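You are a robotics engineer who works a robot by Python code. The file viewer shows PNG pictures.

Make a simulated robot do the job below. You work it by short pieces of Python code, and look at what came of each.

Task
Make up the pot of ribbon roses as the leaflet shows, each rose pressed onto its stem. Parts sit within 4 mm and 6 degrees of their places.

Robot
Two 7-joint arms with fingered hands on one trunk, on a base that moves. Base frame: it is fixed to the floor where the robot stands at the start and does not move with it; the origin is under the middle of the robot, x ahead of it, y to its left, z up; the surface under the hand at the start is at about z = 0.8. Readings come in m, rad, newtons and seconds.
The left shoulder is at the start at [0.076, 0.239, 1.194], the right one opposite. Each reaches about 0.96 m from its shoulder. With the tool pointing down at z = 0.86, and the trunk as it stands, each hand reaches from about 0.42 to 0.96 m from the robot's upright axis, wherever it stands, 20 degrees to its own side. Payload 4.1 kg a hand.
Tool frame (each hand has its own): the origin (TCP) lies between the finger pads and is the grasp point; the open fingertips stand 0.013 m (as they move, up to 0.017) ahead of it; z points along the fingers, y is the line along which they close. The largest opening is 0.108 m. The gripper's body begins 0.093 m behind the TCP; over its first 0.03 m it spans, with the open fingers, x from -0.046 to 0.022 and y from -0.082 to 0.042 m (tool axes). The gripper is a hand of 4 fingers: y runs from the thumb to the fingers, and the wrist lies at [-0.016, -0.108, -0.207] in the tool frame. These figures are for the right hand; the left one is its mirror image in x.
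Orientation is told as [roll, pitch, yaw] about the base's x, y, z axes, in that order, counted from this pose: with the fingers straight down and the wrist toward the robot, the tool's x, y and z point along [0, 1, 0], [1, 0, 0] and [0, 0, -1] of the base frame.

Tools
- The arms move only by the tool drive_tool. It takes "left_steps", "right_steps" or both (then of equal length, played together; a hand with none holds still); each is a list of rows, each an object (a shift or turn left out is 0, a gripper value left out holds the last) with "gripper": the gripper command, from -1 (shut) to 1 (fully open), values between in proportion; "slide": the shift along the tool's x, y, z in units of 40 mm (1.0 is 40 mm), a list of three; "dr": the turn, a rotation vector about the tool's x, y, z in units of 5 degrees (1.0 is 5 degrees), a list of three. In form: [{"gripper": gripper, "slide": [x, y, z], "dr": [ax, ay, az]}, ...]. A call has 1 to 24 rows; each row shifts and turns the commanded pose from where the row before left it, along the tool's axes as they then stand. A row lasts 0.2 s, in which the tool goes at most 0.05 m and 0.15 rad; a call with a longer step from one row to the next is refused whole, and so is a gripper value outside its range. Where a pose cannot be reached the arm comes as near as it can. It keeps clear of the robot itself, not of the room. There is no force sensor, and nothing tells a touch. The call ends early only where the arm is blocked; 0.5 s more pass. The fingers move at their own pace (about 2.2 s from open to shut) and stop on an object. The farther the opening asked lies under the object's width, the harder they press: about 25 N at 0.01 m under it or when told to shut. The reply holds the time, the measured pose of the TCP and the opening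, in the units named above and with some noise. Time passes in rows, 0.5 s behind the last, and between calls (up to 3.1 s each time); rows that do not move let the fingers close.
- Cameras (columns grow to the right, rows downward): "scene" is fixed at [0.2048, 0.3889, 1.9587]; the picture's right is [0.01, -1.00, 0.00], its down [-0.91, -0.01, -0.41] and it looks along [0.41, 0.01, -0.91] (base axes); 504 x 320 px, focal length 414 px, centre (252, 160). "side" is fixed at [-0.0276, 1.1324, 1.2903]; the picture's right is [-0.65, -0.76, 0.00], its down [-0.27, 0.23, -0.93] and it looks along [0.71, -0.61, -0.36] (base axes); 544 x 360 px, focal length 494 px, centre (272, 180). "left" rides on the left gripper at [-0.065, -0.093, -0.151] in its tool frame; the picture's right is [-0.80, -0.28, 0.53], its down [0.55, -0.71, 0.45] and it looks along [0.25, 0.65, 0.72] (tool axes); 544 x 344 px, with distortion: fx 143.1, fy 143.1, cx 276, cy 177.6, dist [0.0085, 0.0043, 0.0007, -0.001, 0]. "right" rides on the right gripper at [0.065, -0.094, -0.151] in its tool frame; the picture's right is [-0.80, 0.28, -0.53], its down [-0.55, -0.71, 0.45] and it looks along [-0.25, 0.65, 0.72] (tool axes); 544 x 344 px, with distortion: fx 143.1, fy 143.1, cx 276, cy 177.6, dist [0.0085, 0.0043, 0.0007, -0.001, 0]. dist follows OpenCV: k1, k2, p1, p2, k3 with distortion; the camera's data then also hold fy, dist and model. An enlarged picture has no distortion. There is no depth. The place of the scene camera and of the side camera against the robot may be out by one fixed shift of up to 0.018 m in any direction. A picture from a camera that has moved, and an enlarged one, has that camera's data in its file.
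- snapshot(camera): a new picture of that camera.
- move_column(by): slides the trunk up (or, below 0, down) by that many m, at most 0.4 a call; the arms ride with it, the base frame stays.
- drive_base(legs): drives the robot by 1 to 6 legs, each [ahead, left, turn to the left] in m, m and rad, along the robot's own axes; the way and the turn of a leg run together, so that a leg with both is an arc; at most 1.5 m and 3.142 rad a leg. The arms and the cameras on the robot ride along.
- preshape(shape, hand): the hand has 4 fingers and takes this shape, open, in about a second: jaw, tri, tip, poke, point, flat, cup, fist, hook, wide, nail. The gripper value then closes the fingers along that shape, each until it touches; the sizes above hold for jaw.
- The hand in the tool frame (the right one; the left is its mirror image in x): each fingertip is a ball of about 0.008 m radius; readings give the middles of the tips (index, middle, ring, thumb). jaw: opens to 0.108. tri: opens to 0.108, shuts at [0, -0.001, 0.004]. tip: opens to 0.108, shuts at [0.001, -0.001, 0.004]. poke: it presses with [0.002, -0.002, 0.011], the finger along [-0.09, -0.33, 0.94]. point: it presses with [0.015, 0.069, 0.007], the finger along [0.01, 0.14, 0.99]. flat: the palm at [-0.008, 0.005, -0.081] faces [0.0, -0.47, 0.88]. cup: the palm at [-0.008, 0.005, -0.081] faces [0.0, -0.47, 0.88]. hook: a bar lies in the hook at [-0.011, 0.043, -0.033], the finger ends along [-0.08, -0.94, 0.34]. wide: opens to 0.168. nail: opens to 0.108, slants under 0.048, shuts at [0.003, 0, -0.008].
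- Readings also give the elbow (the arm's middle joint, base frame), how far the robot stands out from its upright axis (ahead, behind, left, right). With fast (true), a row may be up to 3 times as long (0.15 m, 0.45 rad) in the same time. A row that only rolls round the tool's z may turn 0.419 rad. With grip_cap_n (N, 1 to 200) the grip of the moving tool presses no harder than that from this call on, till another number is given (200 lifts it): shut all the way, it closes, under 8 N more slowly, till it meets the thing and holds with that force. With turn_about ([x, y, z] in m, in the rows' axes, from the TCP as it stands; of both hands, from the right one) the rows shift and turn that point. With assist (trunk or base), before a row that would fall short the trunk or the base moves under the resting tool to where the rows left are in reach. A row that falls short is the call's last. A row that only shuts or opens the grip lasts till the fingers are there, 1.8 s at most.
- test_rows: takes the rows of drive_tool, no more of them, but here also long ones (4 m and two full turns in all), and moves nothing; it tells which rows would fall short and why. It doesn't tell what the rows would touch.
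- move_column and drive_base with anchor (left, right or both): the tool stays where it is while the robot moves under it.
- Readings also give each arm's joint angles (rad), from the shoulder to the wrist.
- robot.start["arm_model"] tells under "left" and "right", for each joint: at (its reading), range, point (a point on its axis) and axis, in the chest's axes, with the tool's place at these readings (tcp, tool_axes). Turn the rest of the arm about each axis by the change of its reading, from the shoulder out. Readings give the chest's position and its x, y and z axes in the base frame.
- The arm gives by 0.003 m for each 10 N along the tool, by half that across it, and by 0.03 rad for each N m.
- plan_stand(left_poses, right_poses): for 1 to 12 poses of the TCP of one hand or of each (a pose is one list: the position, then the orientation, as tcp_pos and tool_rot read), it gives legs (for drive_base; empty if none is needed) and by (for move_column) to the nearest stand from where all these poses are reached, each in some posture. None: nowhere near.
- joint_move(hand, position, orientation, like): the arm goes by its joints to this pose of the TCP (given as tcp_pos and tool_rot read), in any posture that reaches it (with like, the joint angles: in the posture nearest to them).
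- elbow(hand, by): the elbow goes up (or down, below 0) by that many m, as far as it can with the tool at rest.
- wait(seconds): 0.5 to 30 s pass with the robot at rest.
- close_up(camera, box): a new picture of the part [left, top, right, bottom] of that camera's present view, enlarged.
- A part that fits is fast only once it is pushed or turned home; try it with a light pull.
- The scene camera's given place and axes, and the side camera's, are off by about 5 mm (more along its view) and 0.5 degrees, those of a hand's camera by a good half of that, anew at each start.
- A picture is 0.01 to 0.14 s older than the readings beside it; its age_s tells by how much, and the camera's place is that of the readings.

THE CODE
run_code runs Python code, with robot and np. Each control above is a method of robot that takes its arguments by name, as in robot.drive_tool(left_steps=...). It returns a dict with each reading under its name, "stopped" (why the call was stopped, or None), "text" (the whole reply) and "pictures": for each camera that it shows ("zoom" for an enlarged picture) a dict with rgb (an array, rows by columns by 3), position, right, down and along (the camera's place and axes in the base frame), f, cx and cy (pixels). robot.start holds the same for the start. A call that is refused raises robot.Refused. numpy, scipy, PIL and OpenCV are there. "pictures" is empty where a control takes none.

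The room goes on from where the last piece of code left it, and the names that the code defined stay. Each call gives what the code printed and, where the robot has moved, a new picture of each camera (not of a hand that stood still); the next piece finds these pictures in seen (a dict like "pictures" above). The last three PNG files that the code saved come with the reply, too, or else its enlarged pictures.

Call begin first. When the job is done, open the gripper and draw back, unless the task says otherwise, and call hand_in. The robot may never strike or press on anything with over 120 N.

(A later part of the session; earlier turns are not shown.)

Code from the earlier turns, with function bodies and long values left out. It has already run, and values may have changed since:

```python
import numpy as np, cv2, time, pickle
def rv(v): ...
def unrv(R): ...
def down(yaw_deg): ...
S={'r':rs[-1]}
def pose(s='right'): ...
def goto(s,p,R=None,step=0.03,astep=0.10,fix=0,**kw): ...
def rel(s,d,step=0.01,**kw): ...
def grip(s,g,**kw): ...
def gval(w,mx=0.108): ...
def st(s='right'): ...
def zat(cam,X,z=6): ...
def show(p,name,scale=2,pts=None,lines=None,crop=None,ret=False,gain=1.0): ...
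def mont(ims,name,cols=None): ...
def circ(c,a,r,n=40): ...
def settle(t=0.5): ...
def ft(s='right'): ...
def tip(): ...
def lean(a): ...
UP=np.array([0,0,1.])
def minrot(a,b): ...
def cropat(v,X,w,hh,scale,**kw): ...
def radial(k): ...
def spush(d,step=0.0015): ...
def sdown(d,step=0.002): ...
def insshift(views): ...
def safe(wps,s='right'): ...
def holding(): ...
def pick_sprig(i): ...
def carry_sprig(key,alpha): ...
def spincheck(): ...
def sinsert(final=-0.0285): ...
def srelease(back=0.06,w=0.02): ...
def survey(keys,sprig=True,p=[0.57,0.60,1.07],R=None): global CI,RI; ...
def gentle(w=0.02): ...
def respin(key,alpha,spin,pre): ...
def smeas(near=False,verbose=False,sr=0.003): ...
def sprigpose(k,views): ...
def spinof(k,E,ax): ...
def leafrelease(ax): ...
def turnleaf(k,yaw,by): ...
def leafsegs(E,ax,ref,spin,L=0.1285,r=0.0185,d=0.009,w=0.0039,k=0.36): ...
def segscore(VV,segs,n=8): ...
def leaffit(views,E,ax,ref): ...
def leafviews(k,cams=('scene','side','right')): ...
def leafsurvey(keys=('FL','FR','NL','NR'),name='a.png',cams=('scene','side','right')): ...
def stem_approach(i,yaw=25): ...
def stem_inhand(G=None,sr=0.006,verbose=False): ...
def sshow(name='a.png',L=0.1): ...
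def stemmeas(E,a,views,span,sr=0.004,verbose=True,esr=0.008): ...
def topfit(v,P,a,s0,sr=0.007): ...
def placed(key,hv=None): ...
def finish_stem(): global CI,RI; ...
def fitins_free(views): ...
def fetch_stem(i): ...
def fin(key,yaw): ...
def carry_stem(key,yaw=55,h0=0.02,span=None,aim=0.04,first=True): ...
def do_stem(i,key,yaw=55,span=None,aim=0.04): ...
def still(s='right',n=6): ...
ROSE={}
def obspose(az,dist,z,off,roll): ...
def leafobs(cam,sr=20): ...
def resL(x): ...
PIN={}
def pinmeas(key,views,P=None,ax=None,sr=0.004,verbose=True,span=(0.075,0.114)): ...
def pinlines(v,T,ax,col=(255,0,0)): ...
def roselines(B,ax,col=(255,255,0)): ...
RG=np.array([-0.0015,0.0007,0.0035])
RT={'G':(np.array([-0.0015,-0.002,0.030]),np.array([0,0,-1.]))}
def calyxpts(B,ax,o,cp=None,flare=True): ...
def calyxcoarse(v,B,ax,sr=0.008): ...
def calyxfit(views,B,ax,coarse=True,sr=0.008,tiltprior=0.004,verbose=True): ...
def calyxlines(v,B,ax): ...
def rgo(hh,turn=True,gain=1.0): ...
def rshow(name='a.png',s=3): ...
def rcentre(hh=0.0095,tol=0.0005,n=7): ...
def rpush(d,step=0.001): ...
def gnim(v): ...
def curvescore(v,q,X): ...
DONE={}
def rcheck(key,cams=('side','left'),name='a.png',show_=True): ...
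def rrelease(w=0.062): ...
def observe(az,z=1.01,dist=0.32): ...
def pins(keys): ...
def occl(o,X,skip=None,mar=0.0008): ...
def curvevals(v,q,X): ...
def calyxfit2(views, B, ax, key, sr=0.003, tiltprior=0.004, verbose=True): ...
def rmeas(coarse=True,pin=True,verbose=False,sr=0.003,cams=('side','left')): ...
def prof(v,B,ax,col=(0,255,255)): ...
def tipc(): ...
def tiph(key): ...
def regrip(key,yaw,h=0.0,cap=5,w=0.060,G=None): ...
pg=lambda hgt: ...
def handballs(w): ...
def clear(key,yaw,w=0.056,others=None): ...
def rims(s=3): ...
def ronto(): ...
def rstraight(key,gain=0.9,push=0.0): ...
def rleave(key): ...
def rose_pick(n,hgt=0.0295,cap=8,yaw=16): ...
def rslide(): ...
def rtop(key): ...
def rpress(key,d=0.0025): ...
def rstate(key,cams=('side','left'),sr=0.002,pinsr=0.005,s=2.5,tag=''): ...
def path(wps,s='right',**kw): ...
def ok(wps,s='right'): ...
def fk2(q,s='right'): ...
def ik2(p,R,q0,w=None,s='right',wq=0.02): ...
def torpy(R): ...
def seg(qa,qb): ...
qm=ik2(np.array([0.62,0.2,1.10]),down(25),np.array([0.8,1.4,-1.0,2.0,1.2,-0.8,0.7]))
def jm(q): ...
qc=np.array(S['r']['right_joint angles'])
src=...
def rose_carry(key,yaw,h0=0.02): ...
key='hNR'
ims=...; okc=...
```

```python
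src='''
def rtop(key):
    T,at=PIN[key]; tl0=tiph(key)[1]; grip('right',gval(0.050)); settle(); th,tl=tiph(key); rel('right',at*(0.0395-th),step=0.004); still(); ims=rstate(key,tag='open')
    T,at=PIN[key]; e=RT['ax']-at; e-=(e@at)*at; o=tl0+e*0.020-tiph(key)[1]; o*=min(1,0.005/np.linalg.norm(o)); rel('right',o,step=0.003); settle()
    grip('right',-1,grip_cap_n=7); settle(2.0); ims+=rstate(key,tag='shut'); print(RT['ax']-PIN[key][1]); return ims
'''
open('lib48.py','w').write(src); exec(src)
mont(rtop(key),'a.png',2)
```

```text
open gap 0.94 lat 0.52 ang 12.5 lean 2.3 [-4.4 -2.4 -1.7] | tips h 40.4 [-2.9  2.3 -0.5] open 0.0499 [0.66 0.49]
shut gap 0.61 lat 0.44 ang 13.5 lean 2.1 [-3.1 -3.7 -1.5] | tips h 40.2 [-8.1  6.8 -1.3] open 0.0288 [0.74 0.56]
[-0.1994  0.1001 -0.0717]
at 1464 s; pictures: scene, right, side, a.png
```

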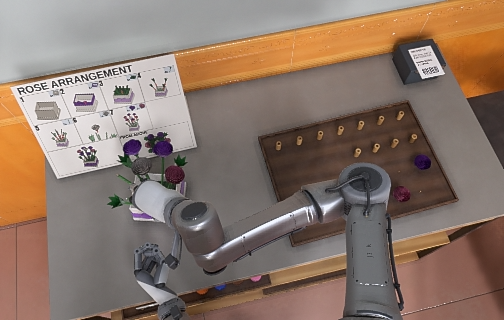

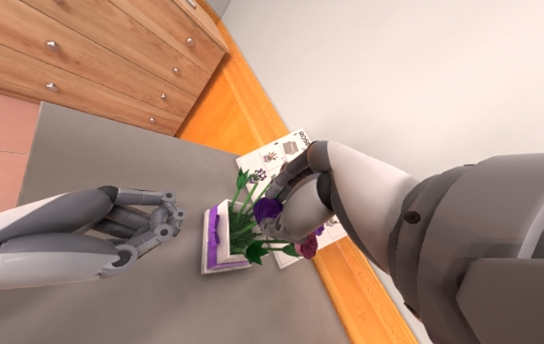

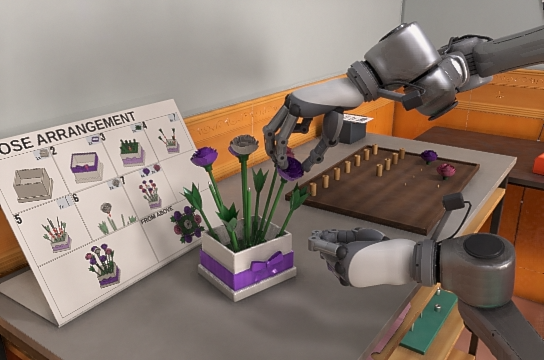

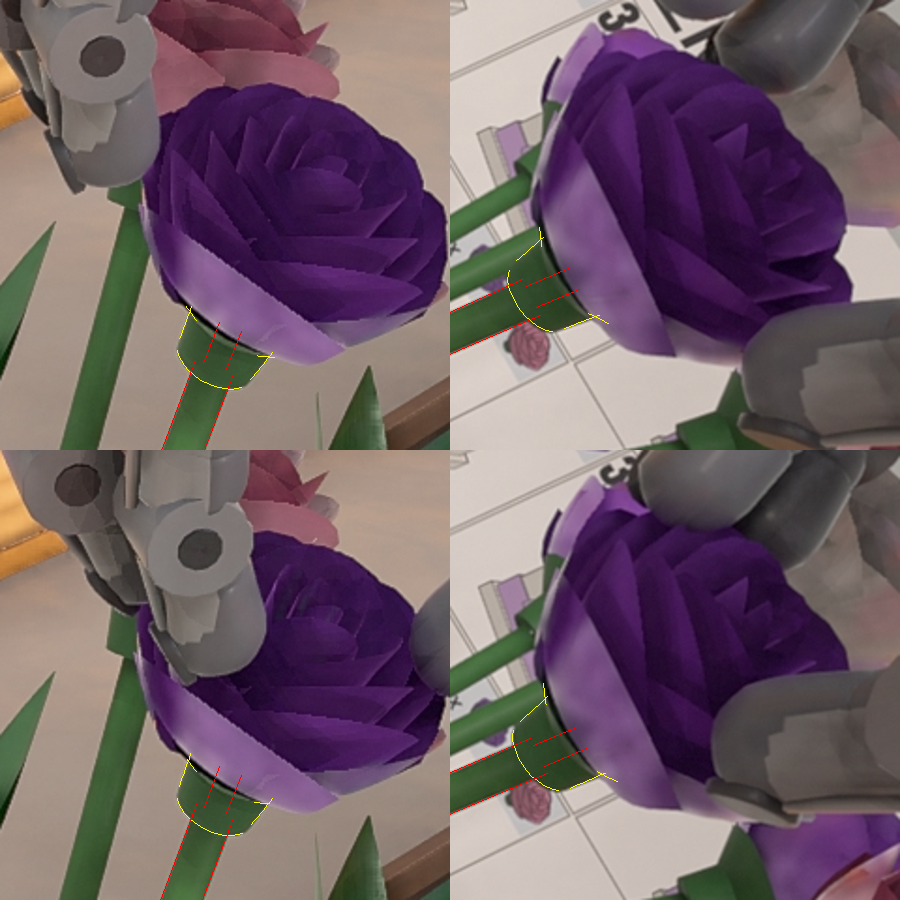

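```python
def clearnow(p,R,w,key):
    X=p+handballs(w)@R.T
    return {k:round(float((np.linalg.norm(X-(PIN[k][0]+PIN[k][1]*0.029),axis=1).min()-0.035)*1000)) for k in DONE if k!=key}
T,at=PIN[key]; D=rv(unrv(minrot(RT['ax'],at))*0.9); p,R=pose(); c=T+at*0.002
cl=clearnow(c+D@(p-c),D@R,0.045,key); print(cl)
if min(cl.values())>4:
    rstraight(key,0.75,0.0005); ims=rstate(key,tag='turned'); print(RT['ax']-PIN[key][1])
    ims+=rpress(key); mont(ims,'a.png',2)
```

```text
{'C': 20, 'hFR': 86, 'hR': 44, 'hFL': 97}
turned gap 0.06 lat 0.35 ang 2.8 lean 1.9 [-2.8 -3.4 -1.3] | tips h 41.3 [-2.5  4.5  0. ] open 0.0257 [0.61 0.59]
[-0.0443 -0.014  -0.0169]
turned gap -0.28 lat 0.21 ang 1.9 lean 1.8 [-2.4 -3.2 -1.2] | tips h 42.8 [-1.5  3.2  0.1] open 0.0253 [0.62 0.6 ]
pressed gap 0.07 lat 0.30 ang 3.1 lean 1.7 [-2.8 -2.5 -1.2] | tips h 42.1 [-0.8  3.5  0.3] open 0.0254 [0.61 0.57]
free gap 0.15 lat 0.05 ang 1.6 lean 1.9 [-3.1 -3.  -1.4] | tips h 47.5 [-0.   2.2  0.4] open 0.0456 [0.61 0.55]
at 1474 s; pictures: scene, right, side, a.png
```

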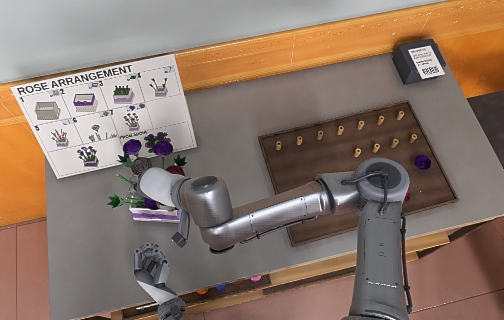

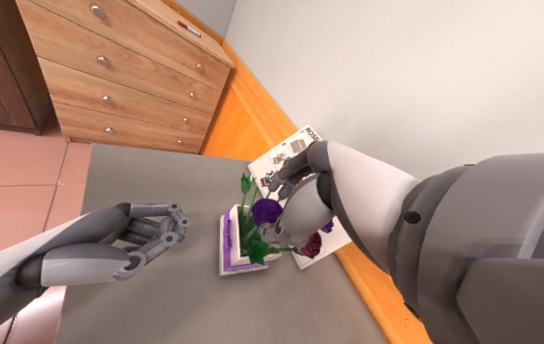

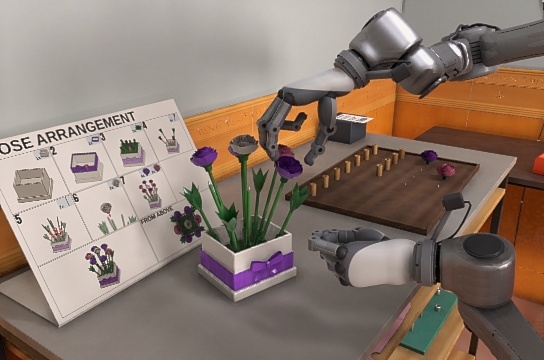

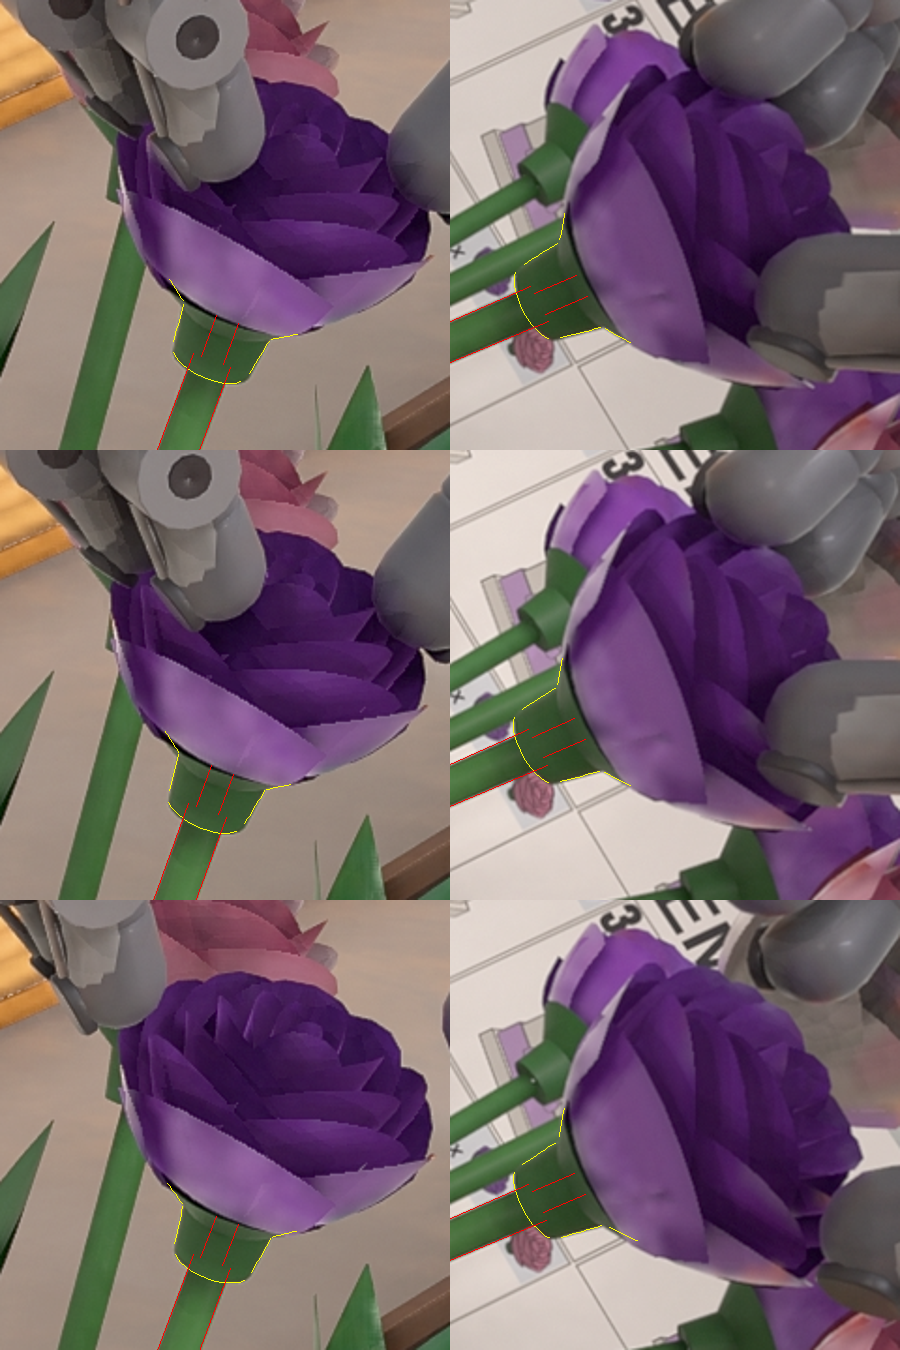

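```python
rleave('hNR'); path([([0.62,0.42,1.13],down(33))],step=0.035); still(); st()
observe(186); vL,vD=pins(['hL','hNL'])
qs=np.array(S['r']['right_joint angles'])
for n in ('pinkB','purB'):
    for yaw in (-15,0,16,30,45):
        out=[]
        for hgt in (0.13,0.03):
            qq=ik2(ROSE[n]+[0,0,hgt],down(yaw),np.array([0.6,1.6,-0.9,1.8,1.2,-0.5,0.7])); out.append(qq.round(2))
        print(n,yaw,out)
mont([show(x,None,1.3,lines=pinlines(x,*PIN['hL'])+pinlines(x,*PIN['hNL']),ret=True,gain=1.3) for x in (vL,vD)],'a.png',2)
```

```text
right p [0.6197, 0.4211, 1.1298] rpy [-0.3  0.1 33.4] open 0.0456 q [1.203, 1.297, -1.014, 2.262, 1.105, -1.279, 1.096] elbow [0.458, 0.0166, 1.2924] t 1480.4
hL [('left', 0.78), ('side', 1.13)] res [0. 0.] lean 1.9
hNL [('left', 0.59), ('side', 0.82)] res [0. 0.] lean 1.3
pinkB -15 [array([ 0.33,  1.94, -1.2 ,  2.05,  0.38, -0.55,  1.93]), array([-0.33,  1.43, -0.34,  1.9 ,  0.41, -0.78,  1.49])]
pinkB 0 [array([ 0.43,  1.96, -1.35,  1.97,  0.21, -0.29,  1.87]), array([-0.39,  1.43, -0.26,  1.87,  0.53, -0.59,  1.15])]
pinkB 16 [array([ 1.12,  1.96, -2.04,  1.88,  0.23, -0.05,  1.56]), array([-0.34,  1.55, -0.41,  1.81,  0.7 , -0.3 ,  0.89])]
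pinkB 30 [array([ 0.47,  1.95, -1.19,  1.94,  1.84, -0.15, -0.12]), array([ 0.07,  1.72, -0.96,  1.78,  1.04, -0.02,  0.52])]
pinkB 45 [array([ 0.41,  1.91, -1.01,  1.75,  2.51, -0.43, -0.97]), array([-0.26,  1.49, -0.21,  1.67,  1.85, -0.55, -0.65])]
purB -15 [array([ 0.3 ,  1.75, -0.95,  1.66,  0.91, -0.51,  1.29]), array([ 0.12,  1.49, -0.76,  1.49,  0.73, -0.53,  1.27])]
purB 0 [array([ 0.37,  1.77, -1.02,  1.62,  1.21, -0.34,  0.81]), array([ 0.2 ,  1.54, -0.89,  1.46,  0.99, -0.31,  0.88])]
purB 16 [array([ 0.28,  1.73, -0.8 ,  1.51,  1.84, -0.42, -0.06]), array([ 0.21,  1.52, -0.76,  1.37,  1.69, -0.37, -0.08])]
purB 30 [array([ 0.08,  1.58, -0.35,  1.36,  1.96, -0.72, -0.53]), array([ 0.12,  1.37, -0.38,  1.22,  1.84, -0.69, -0.62])]
purB 45 [array([ 0.16,  1.46, -0.22,  1.18,  1.98, -1.02, -0.89]), array([ 0.22,  1.28, -0.27,  1.02,  1.9 , -0.98, -1.03])]
at 1483 s; pictures: scene, right, left, side, a.png
```

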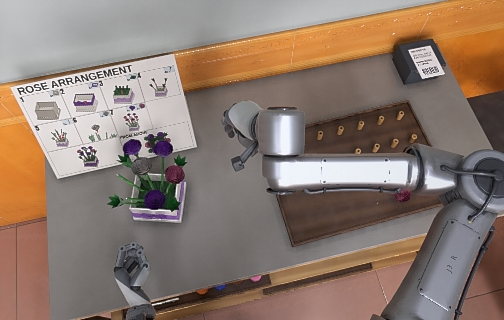

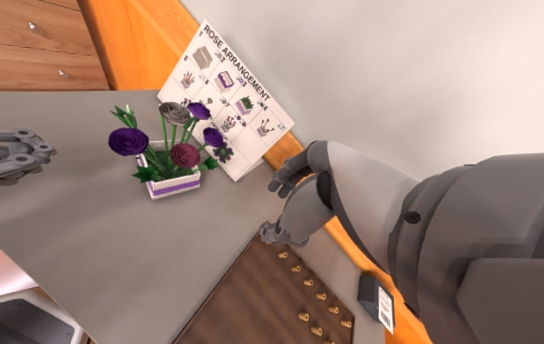

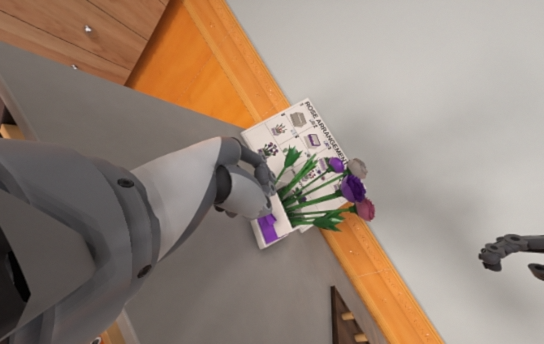

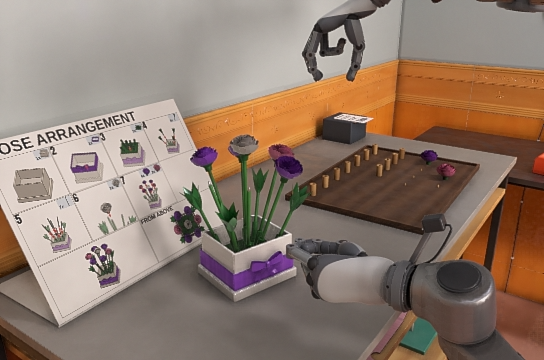

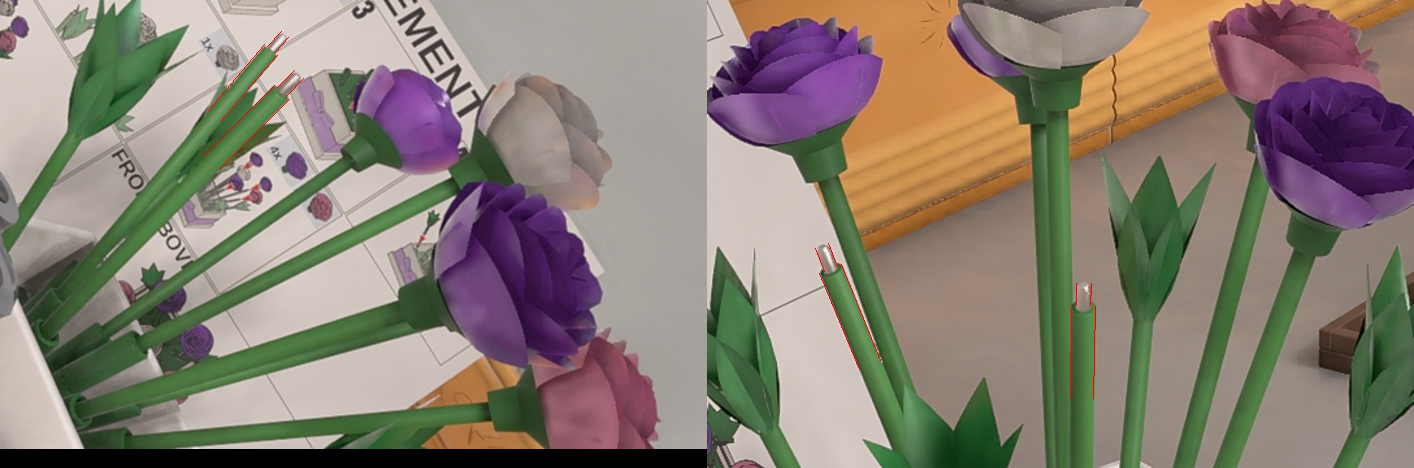

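```python
observe(179); vL,vD=pins(['hL','hNL'])
show(vL,'b.png',1.3,lines=pinlines(vL,*PIN['hL'])+pinlines(vL,*PIN['hNL']),gain=1.3)
path([([0.64,0.25,1.02],down(8))],step=0.035); st()
rose_pick('pinkB',yaw=-12); st()
```

```text
hL [('left', 0.61), ('side', 1.12)] res [0. 0.] lean 1.9
hNL [('left', 1.25), ('side', 0.84)] res [0. 0.] lean 1.2
right p [0.6388, 0.2492, 1.0214] rpy [ 0.3 -0.1  8. ] open 0.0456 q [0.78, 1.574, -1.033, 2.3, 0.768, -1.114, 1.428] elbow [0.3683, -0.0811, 1.2858] t 1487.1
tcp-aim [ 1.   0.6 -0.2]
1500.2 0.0422 [[9.0, 27.2, 3.9], [-9.1, 29.4, 4.2], [-27.0, -4.2, -71.3], [-2.1, -29.5, 3.5]]
1501.8 0.0421 [[9.0, 27.2, 3.9], [-9.2, 28.2, 4.4], [-27.0, -4.2, -71.3], [-1.9, -30.6, 1.3]]
right p [0.61, -0.0207, 0.8527] rpy [ -0.4  -0.1 -12.1] open 0.0421 q [0.3, 1.761, -1.281, 1.897, 0.115, -0.525, 2.075] elbow [0.2945, -0.1236, 1.3066] t 1501.8
at 1502 s; pictures: scene, right, left, side, b.png, a.png
```

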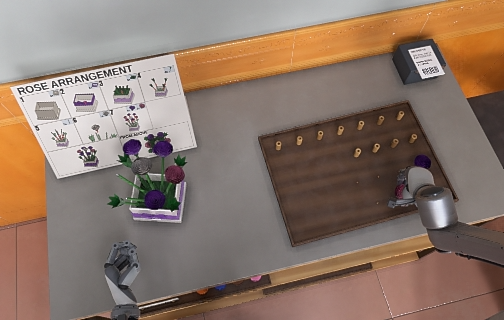

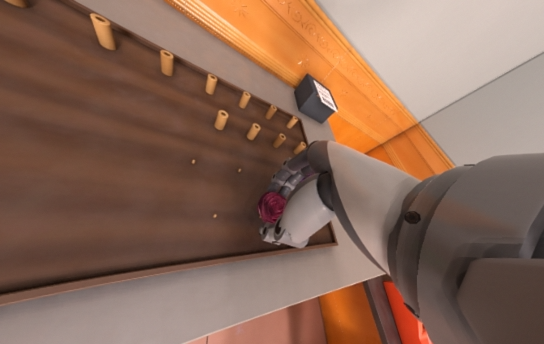

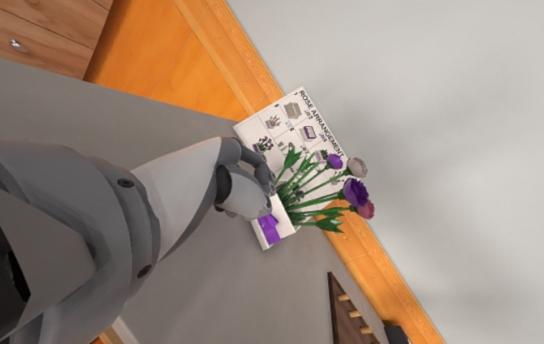

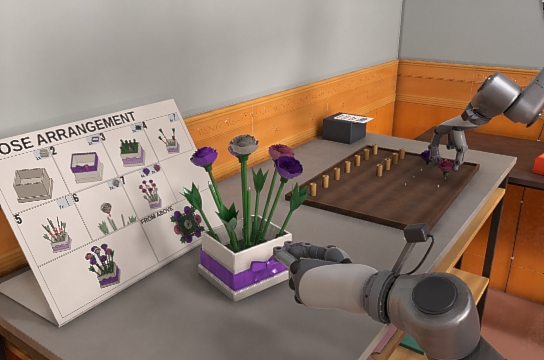

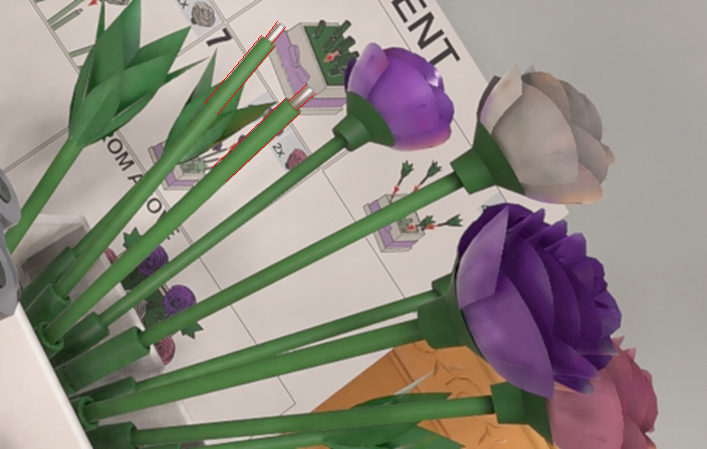

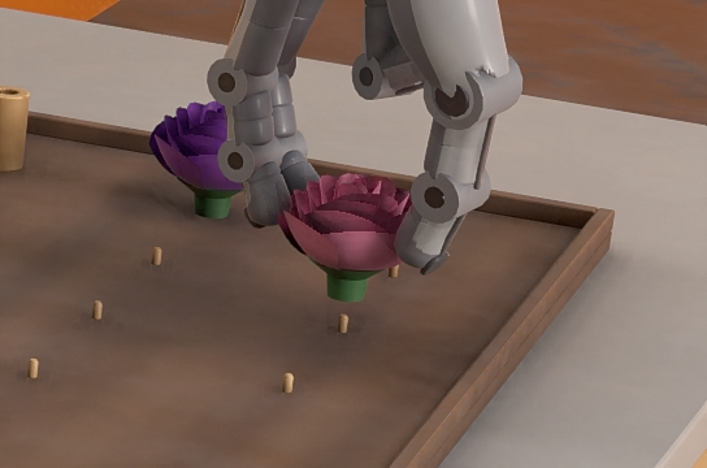

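```python
p0,R0_=pose(); path([([p0[0],p0[1],p0[2]+0.05],R0_),([p0[0],p0[1]+0.10,0.98],R0_),([0.63,0.25,1.05],down(8))],step=0.03); st()
rose_carry('hL',45,0.020); key='hL'
rmeas(sr=0.007,pin=0.003,verbose=True); mont(rims(4),'a.png')
```

```text
right p [0.6303, 0.2492, 1.0504] rpy [0.2 0.2 7.8] open 0.041 q [0.836, 1.62, -1.018, 2.344, 0.848, -1.143, 1.417] elbow [0.3659, -0.0816, 1.3059] t 1507.6
1517.8 0.0413 [[9.8, 25.7, 3.9], [-10.3, 27.6, 3.2], [-27.0, -4.2, -71.3], [-2.0, -28.5, 3.4]]
right p [0.5927, 0.7485, 1.037] rpy [-12.7  14.2  43.7] open 0.0413 q [1.52, 0.312, -1.312, 1.368, 1.093, -1.44, 0.897] elbow [0.4881, 0.3916, 1.2539] t 1517.8
calyx score [0.71 1.02] visible [1.0, 1.0]
hL [('side', 1.09), ('left', 0.83)] res [0. 0.] lean 1.9
gap 19.2 lat [-1.5   0.65 -0.18] ang 1.6 | in hand [-2.   1.1 30.5] open 0.0413 sc [0.71 1.02] [1.0, 1.0]
at 1518 s; pictures: scene, right, side, a.png
```

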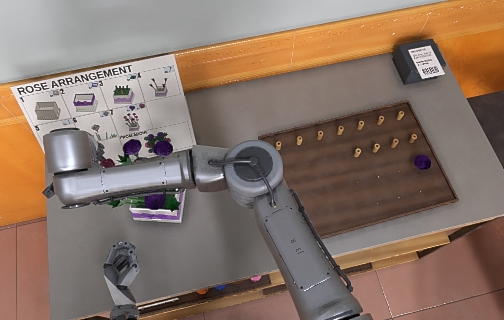

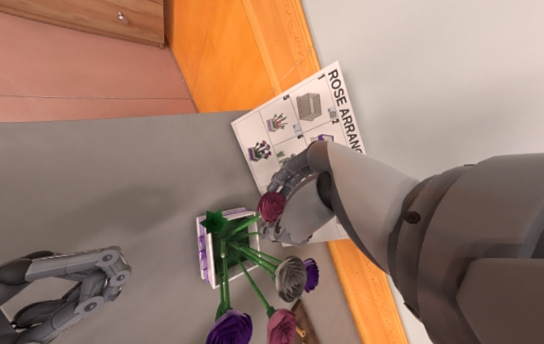

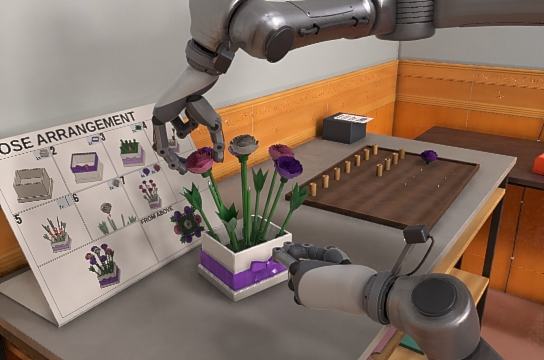

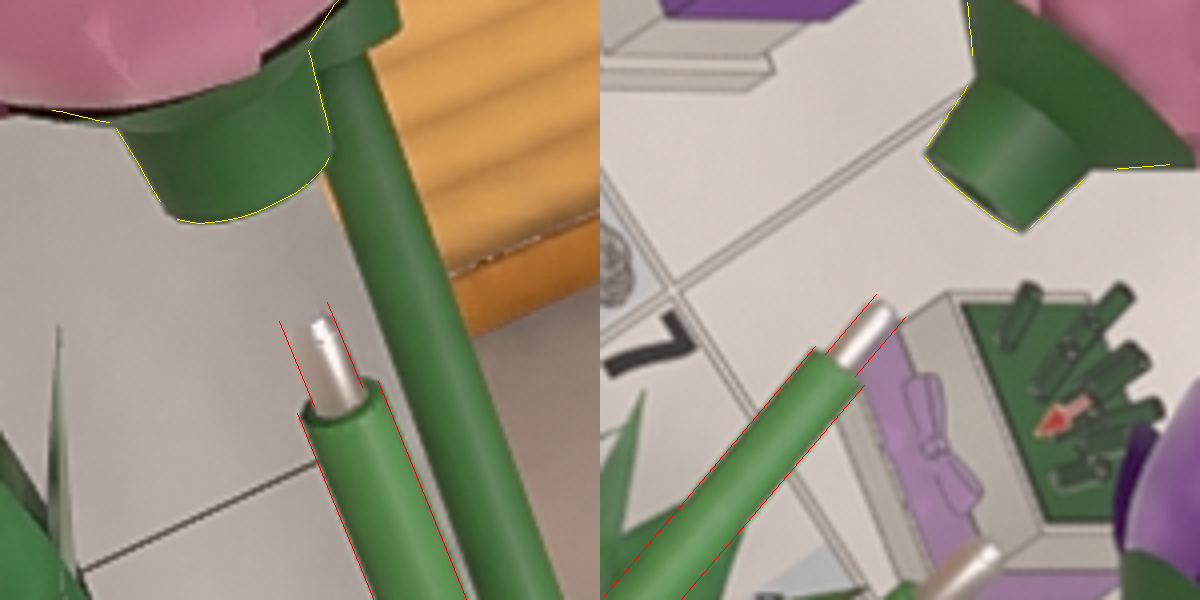

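```python
rgo(0.012); rmeas(sr=0.003); okc=rcentre(0.009); print(okc); ims=rims()
if okc and RT['sc'].min()>0.5:
    okc=rslide(); print(okc); ims+=rims()
mont(ims,'a.png',2)
```

```text
gap 12.1 lat [ 0.47 -1.02  0.33] ang 3.6 | in hand [-3.9  1.3 30.9] open 0.0406 sc [0.67 0.94] [1.0, 1.0]
gap 9.4 lat [ 0.28 -0.02 -0.  ] ang 1.5 | in hand [-4.4  0.5 30.9] open 0.041 sc [0.69 0.94] [1.0, 1.0]
True
gap 5.1 lat [-0.04  0.17 -0.06] ang 1.5 | in hand [-4.7  1.7 30.5] open 0.0406 sc [0.71 0.79] [1.0, 1.0]
gap 2.4 lat [-0.32  0.42 -0.13] ang 1.4 | in hand [-3.4  0.3 31.4] open 0.041 sc [0.62 0.84] [1.0, 1.0]
gap 0.8 lat [-0.33 -0.25  0.1 ] ang 1.5 | in hand [-3.2  1.  31.3] open 0.0416 sc [0.61 0.82] [1.0, 1.0]
gap 0.1 lat [-0.65 -0.15  0.07] ang 1.5 | in hand [-3.8 -0.4 30.7] open 0.0417 sc [0.59 0.76] [1.0, 1.0]
True
at 1528 s; pictures: scene, right, side, a.png
```

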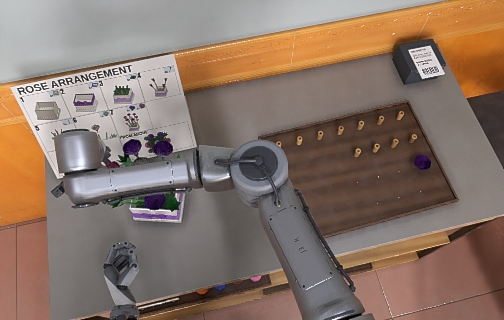

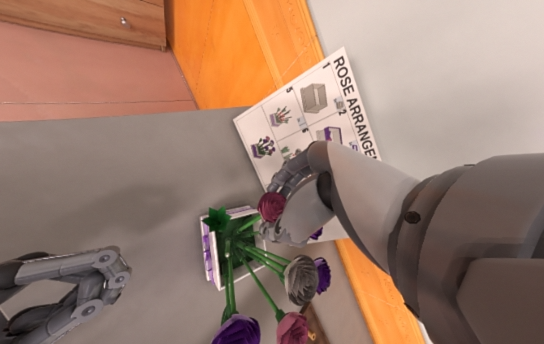

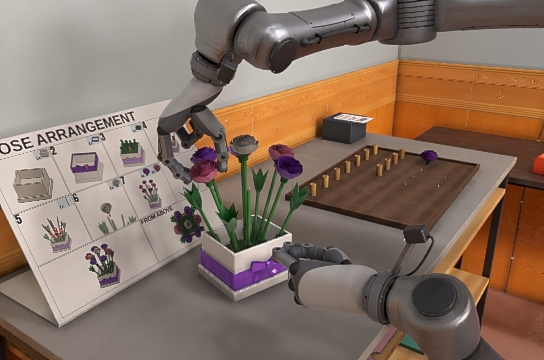

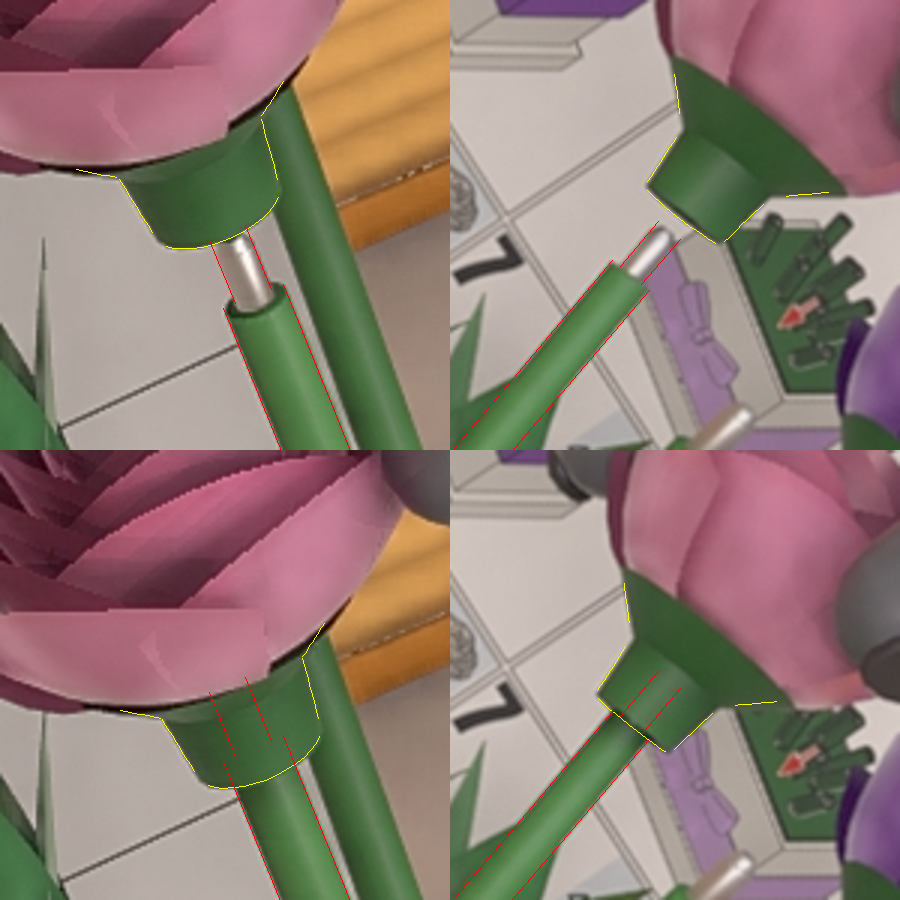

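```python
mont(rtop(key),'a.png',2)
T,at=PIN[key]; D=rv(unrv(minrot(RT['ax'],at))*0.9); p,R=pose(); c=T+at*0.002
print(clearnow(c+D@(p-c),D@R,0.045,key))
```

```text
open gap 0.70 lat 0.30 ang 12.5 lean 2.0 [ 2.   3.9 -1.3] | tips h 39.8 [-2.   2.3 -0.7] open 0.0503 [0.67 0.76]
shut gap -0.24 lat 0.93 ang 11.6 lean 0.8 [-0.6  1.7 -0.5] | tips h 39.8 [-0.4 10.  -3.2] open 0.0262 [0.43 0.74]
[-0.0555  0.1776 -0.0781]
{'C': 28, 'hFR': 95, 'hR': 101, 'hFL': 39, 'hNR': 74}
at 1538 s; pictures: scene, right, side, a.png
```

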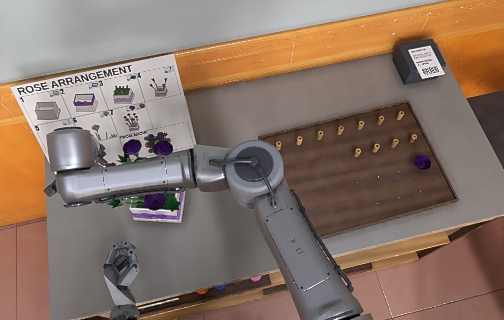

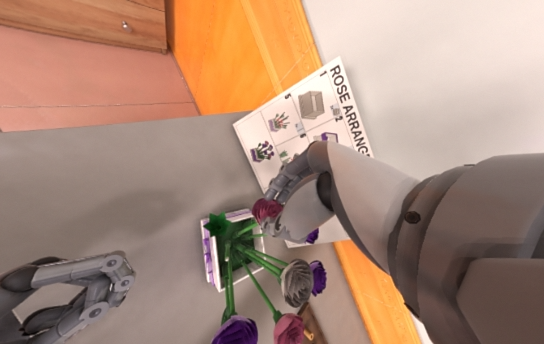

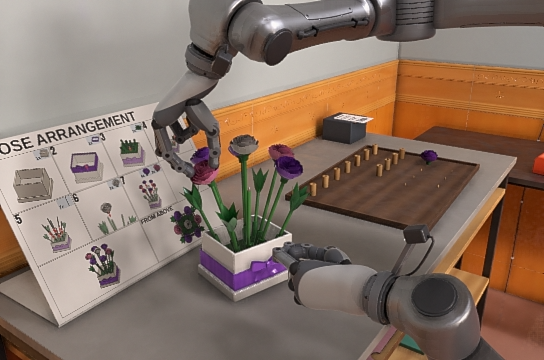

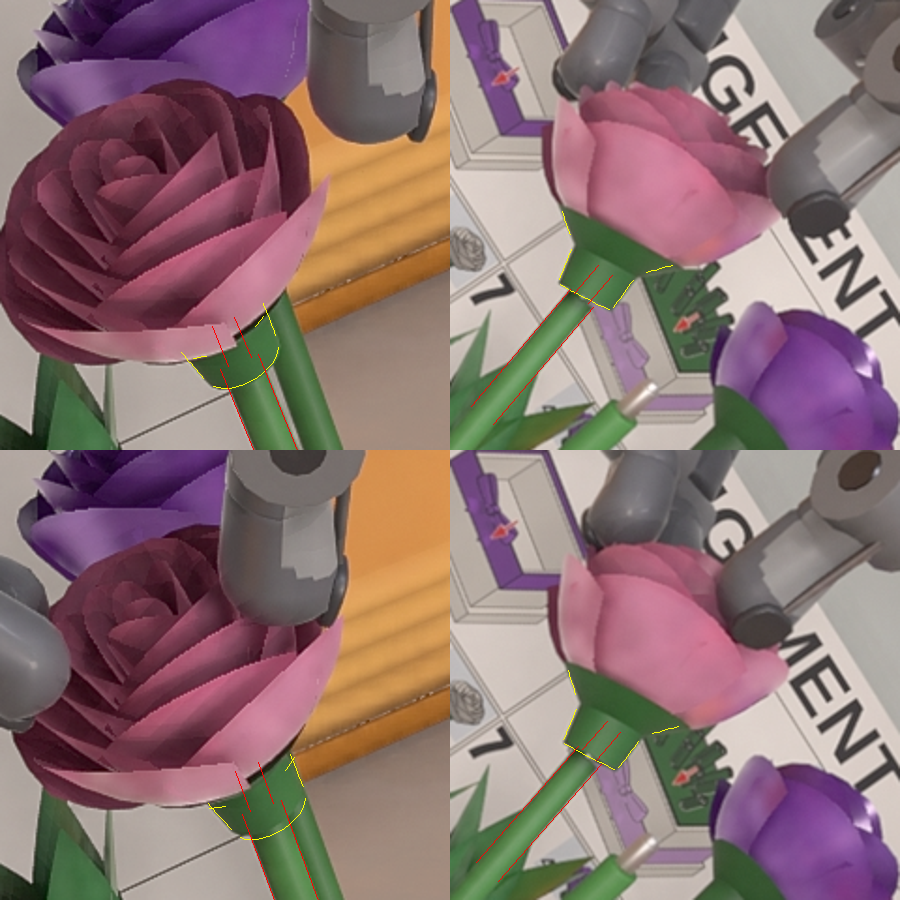

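```python
rstraight(key,0.85,0.0005); ims=rstate(key,tag='turned'); print(RT['ax']-PIN[key][1]); mont(ims,'a.png',2)
```

```text
turned gap -0.60 lat 0.70 ang 4.0 lean 0.7 [-0.3  1.4 -0.4] | tips h 40.9 [ 0.3  3.6 -1.2] open 0.026 [0.57 0.75]
[ 0.0351  0.0559 -0.0208]
at 1540 s; pictures: scene, right, side, a.png
```

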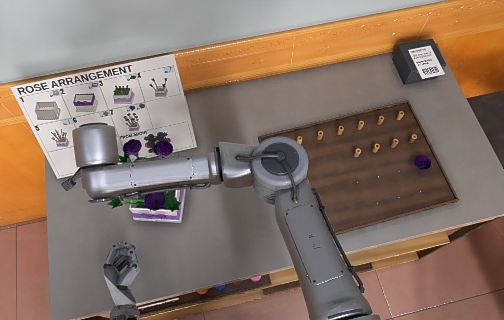

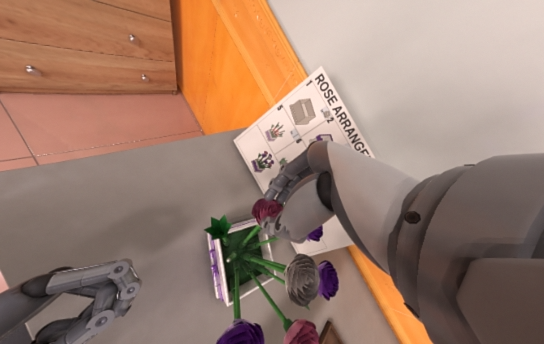

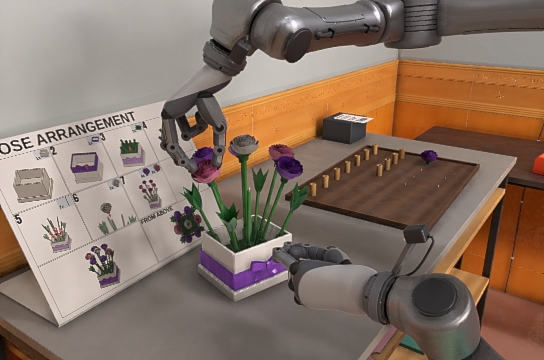

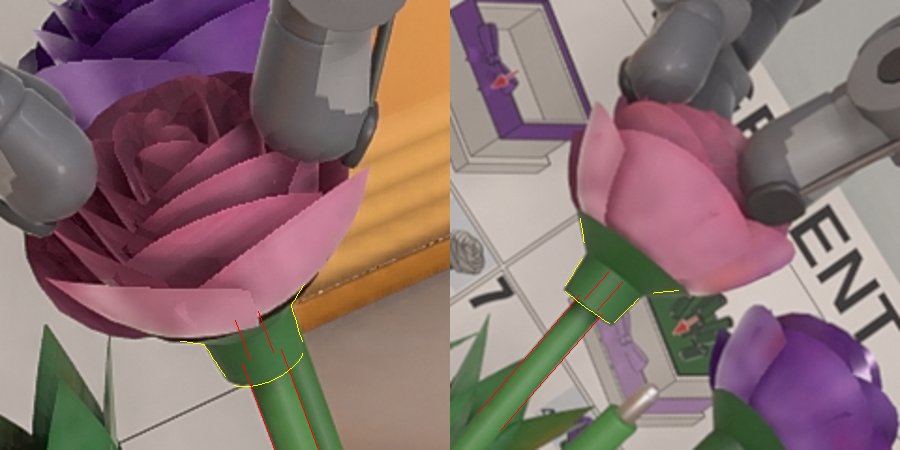

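```python
ims=rpress(key); mont(ims,'a.png',2)
```

```text
turned gap -0.31 lat 0.10 ang 2.3 lean 0.7 [-0.9  1.2 -0.4] | tips h 40.8 [-0.7  1.9 -0.6] open 0.0253 [0.6  0.76]
pressed gap -0.19 lat 0.27 ang 1.8 lean 0.7 [-0.7  1.4 -0.4] | tips h 40.5 [-0.6  1.9 -0.6] open 0.0254 [0.58 0.76]
free gap -0.39 lat 0.03 ang 2.1 lean 1.7 [ 1.8  3.4 -1.1] | tips h 48.0 [-2.7 -2.9  1.1] open 0.0456 [0.62 0.75]
at 1548 s; pictures: scene, right, side, a.png
```

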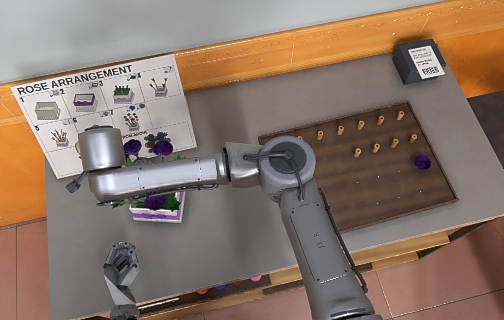

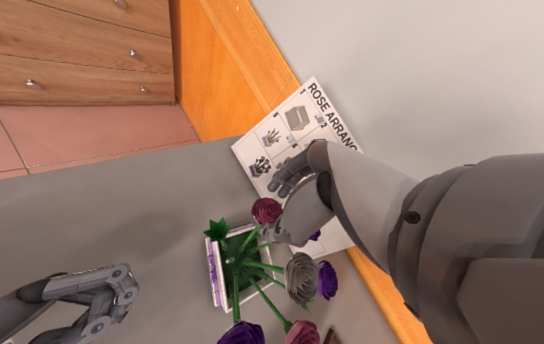

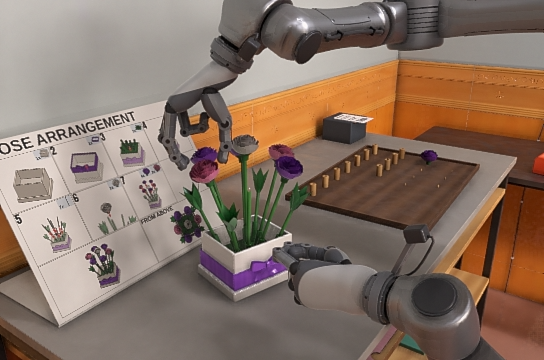

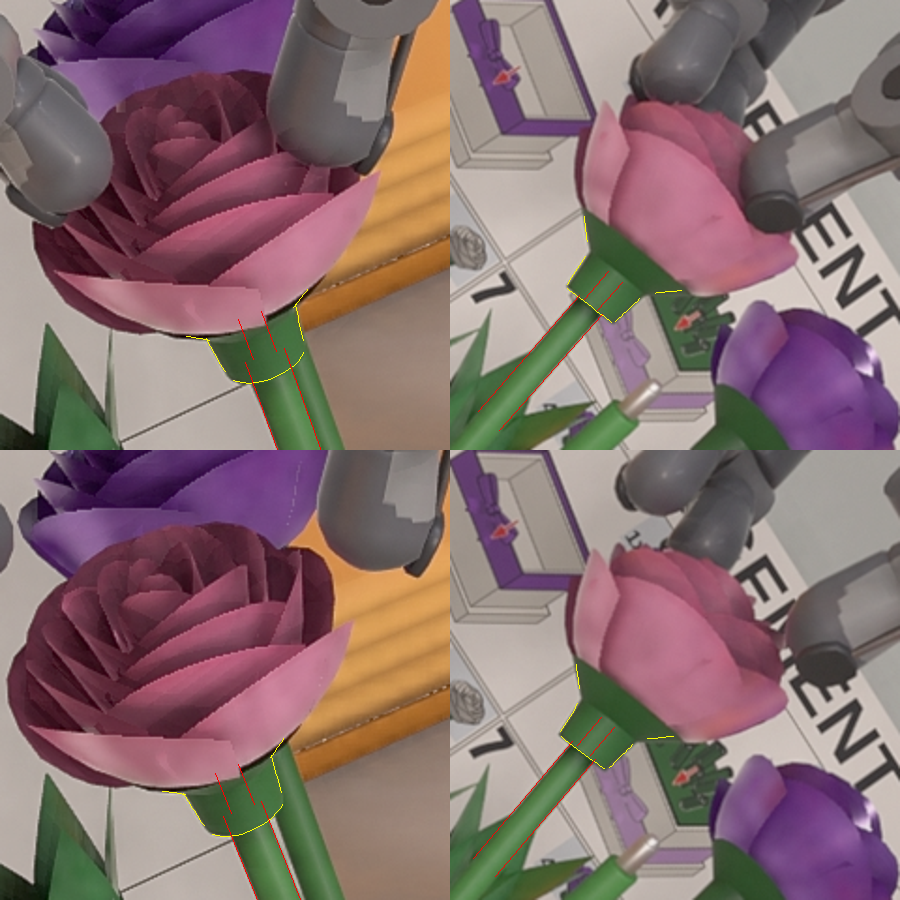

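```python
rleave('hL'); path([([0.62,0.42,1.135],down(33)),([0.64,0.25,1.02],down(8))],step=0.035); still(); st()
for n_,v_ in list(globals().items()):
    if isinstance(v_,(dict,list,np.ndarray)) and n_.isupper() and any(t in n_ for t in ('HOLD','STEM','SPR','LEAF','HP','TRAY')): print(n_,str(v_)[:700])
v=zat('scene',ROSE['purB']+[0.02,0,0.02],6); Rg=down(-15); X=ROSE['purB']+[0,0,0.0295]-Rg@RG+handballs(0.060)[[0,4,15,19,30,34]]@Rg.T
show(v,'a.png',1.6,lines=[(circ(x,UP,0.009),(0,255,255)) for x in X],gain=1.3)
```

```text
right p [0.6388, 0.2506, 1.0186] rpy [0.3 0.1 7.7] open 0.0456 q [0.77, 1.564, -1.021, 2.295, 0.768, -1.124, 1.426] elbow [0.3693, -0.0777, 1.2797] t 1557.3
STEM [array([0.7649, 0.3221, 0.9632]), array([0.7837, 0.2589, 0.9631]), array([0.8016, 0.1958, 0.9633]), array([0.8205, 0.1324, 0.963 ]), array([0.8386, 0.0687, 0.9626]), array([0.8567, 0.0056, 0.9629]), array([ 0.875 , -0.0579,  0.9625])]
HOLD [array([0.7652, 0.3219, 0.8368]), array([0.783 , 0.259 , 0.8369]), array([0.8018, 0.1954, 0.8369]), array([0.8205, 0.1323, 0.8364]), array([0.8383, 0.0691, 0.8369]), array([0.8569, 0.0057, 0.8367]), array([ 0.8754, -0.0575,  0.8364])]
at 1557 s; pictures: scene, right, side, a.png
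```

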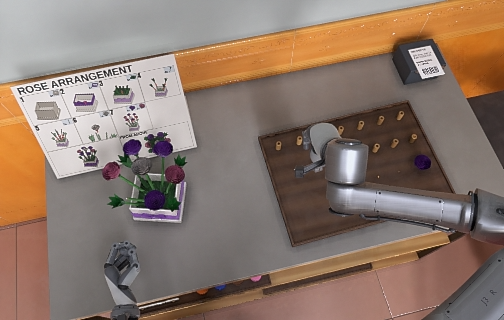

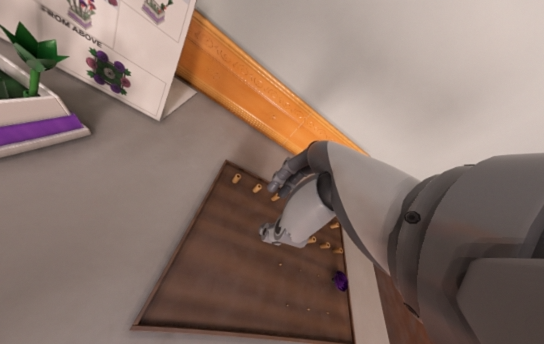

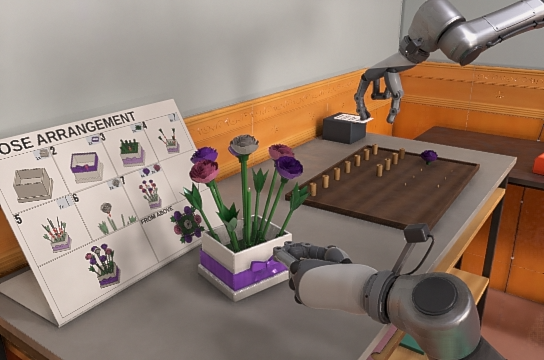

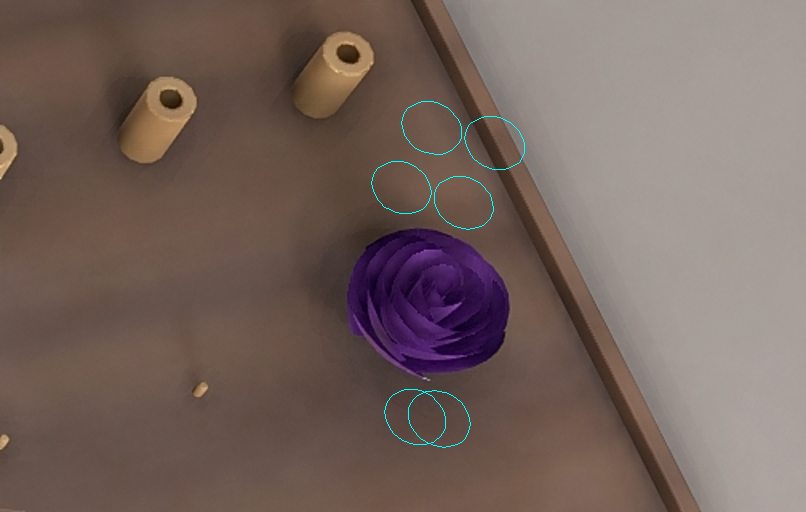

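```python
observe(182,z=0.99); vL,vD=pins(['hNL']); T,at=PIN['hNL']
mont([cropat(x,T+at*0.01,240,240,2.5,lines=pinlines(x,T,at)+calyxlines(x,T+at*0.009,at),gain=1.3) for x in (vL,vD)],'b.png',2)
rose_pick('purB',yaw=-15); st()
```

```text
hNL [('left', 0.98), ('side', 0.86)] res [0. 0.] lean 1.2
tcp-aim [-0.1 -0.8  0.6]
1570.8 0.0407 [[9.8, 26.2, 5.2], [-8.3, 28.0, 3.7], [-26.5, -4.1, -71.2], [-2.2, -30.1, 2.8]]
1572.4 0.0403 [[9.8, 26.2, 5.2], [-8.3, 28.0, 3.7], [-26.5, -4.1, -71.2], [-2.2, -30.1, 2.8]]
right p [0.7076, -0.0953, 0.8519] rpy [  0.1  -0.1 -15. ] open 0.0403 q [0.342, 1.613, -1.127, 1.532, 0.648, -0.415, 1.51] elbow [0.3167, -0.1146, 1.2585] t 1572.4
at 1572 s; pictures: scene, right, left, side, b.png, a.png
```

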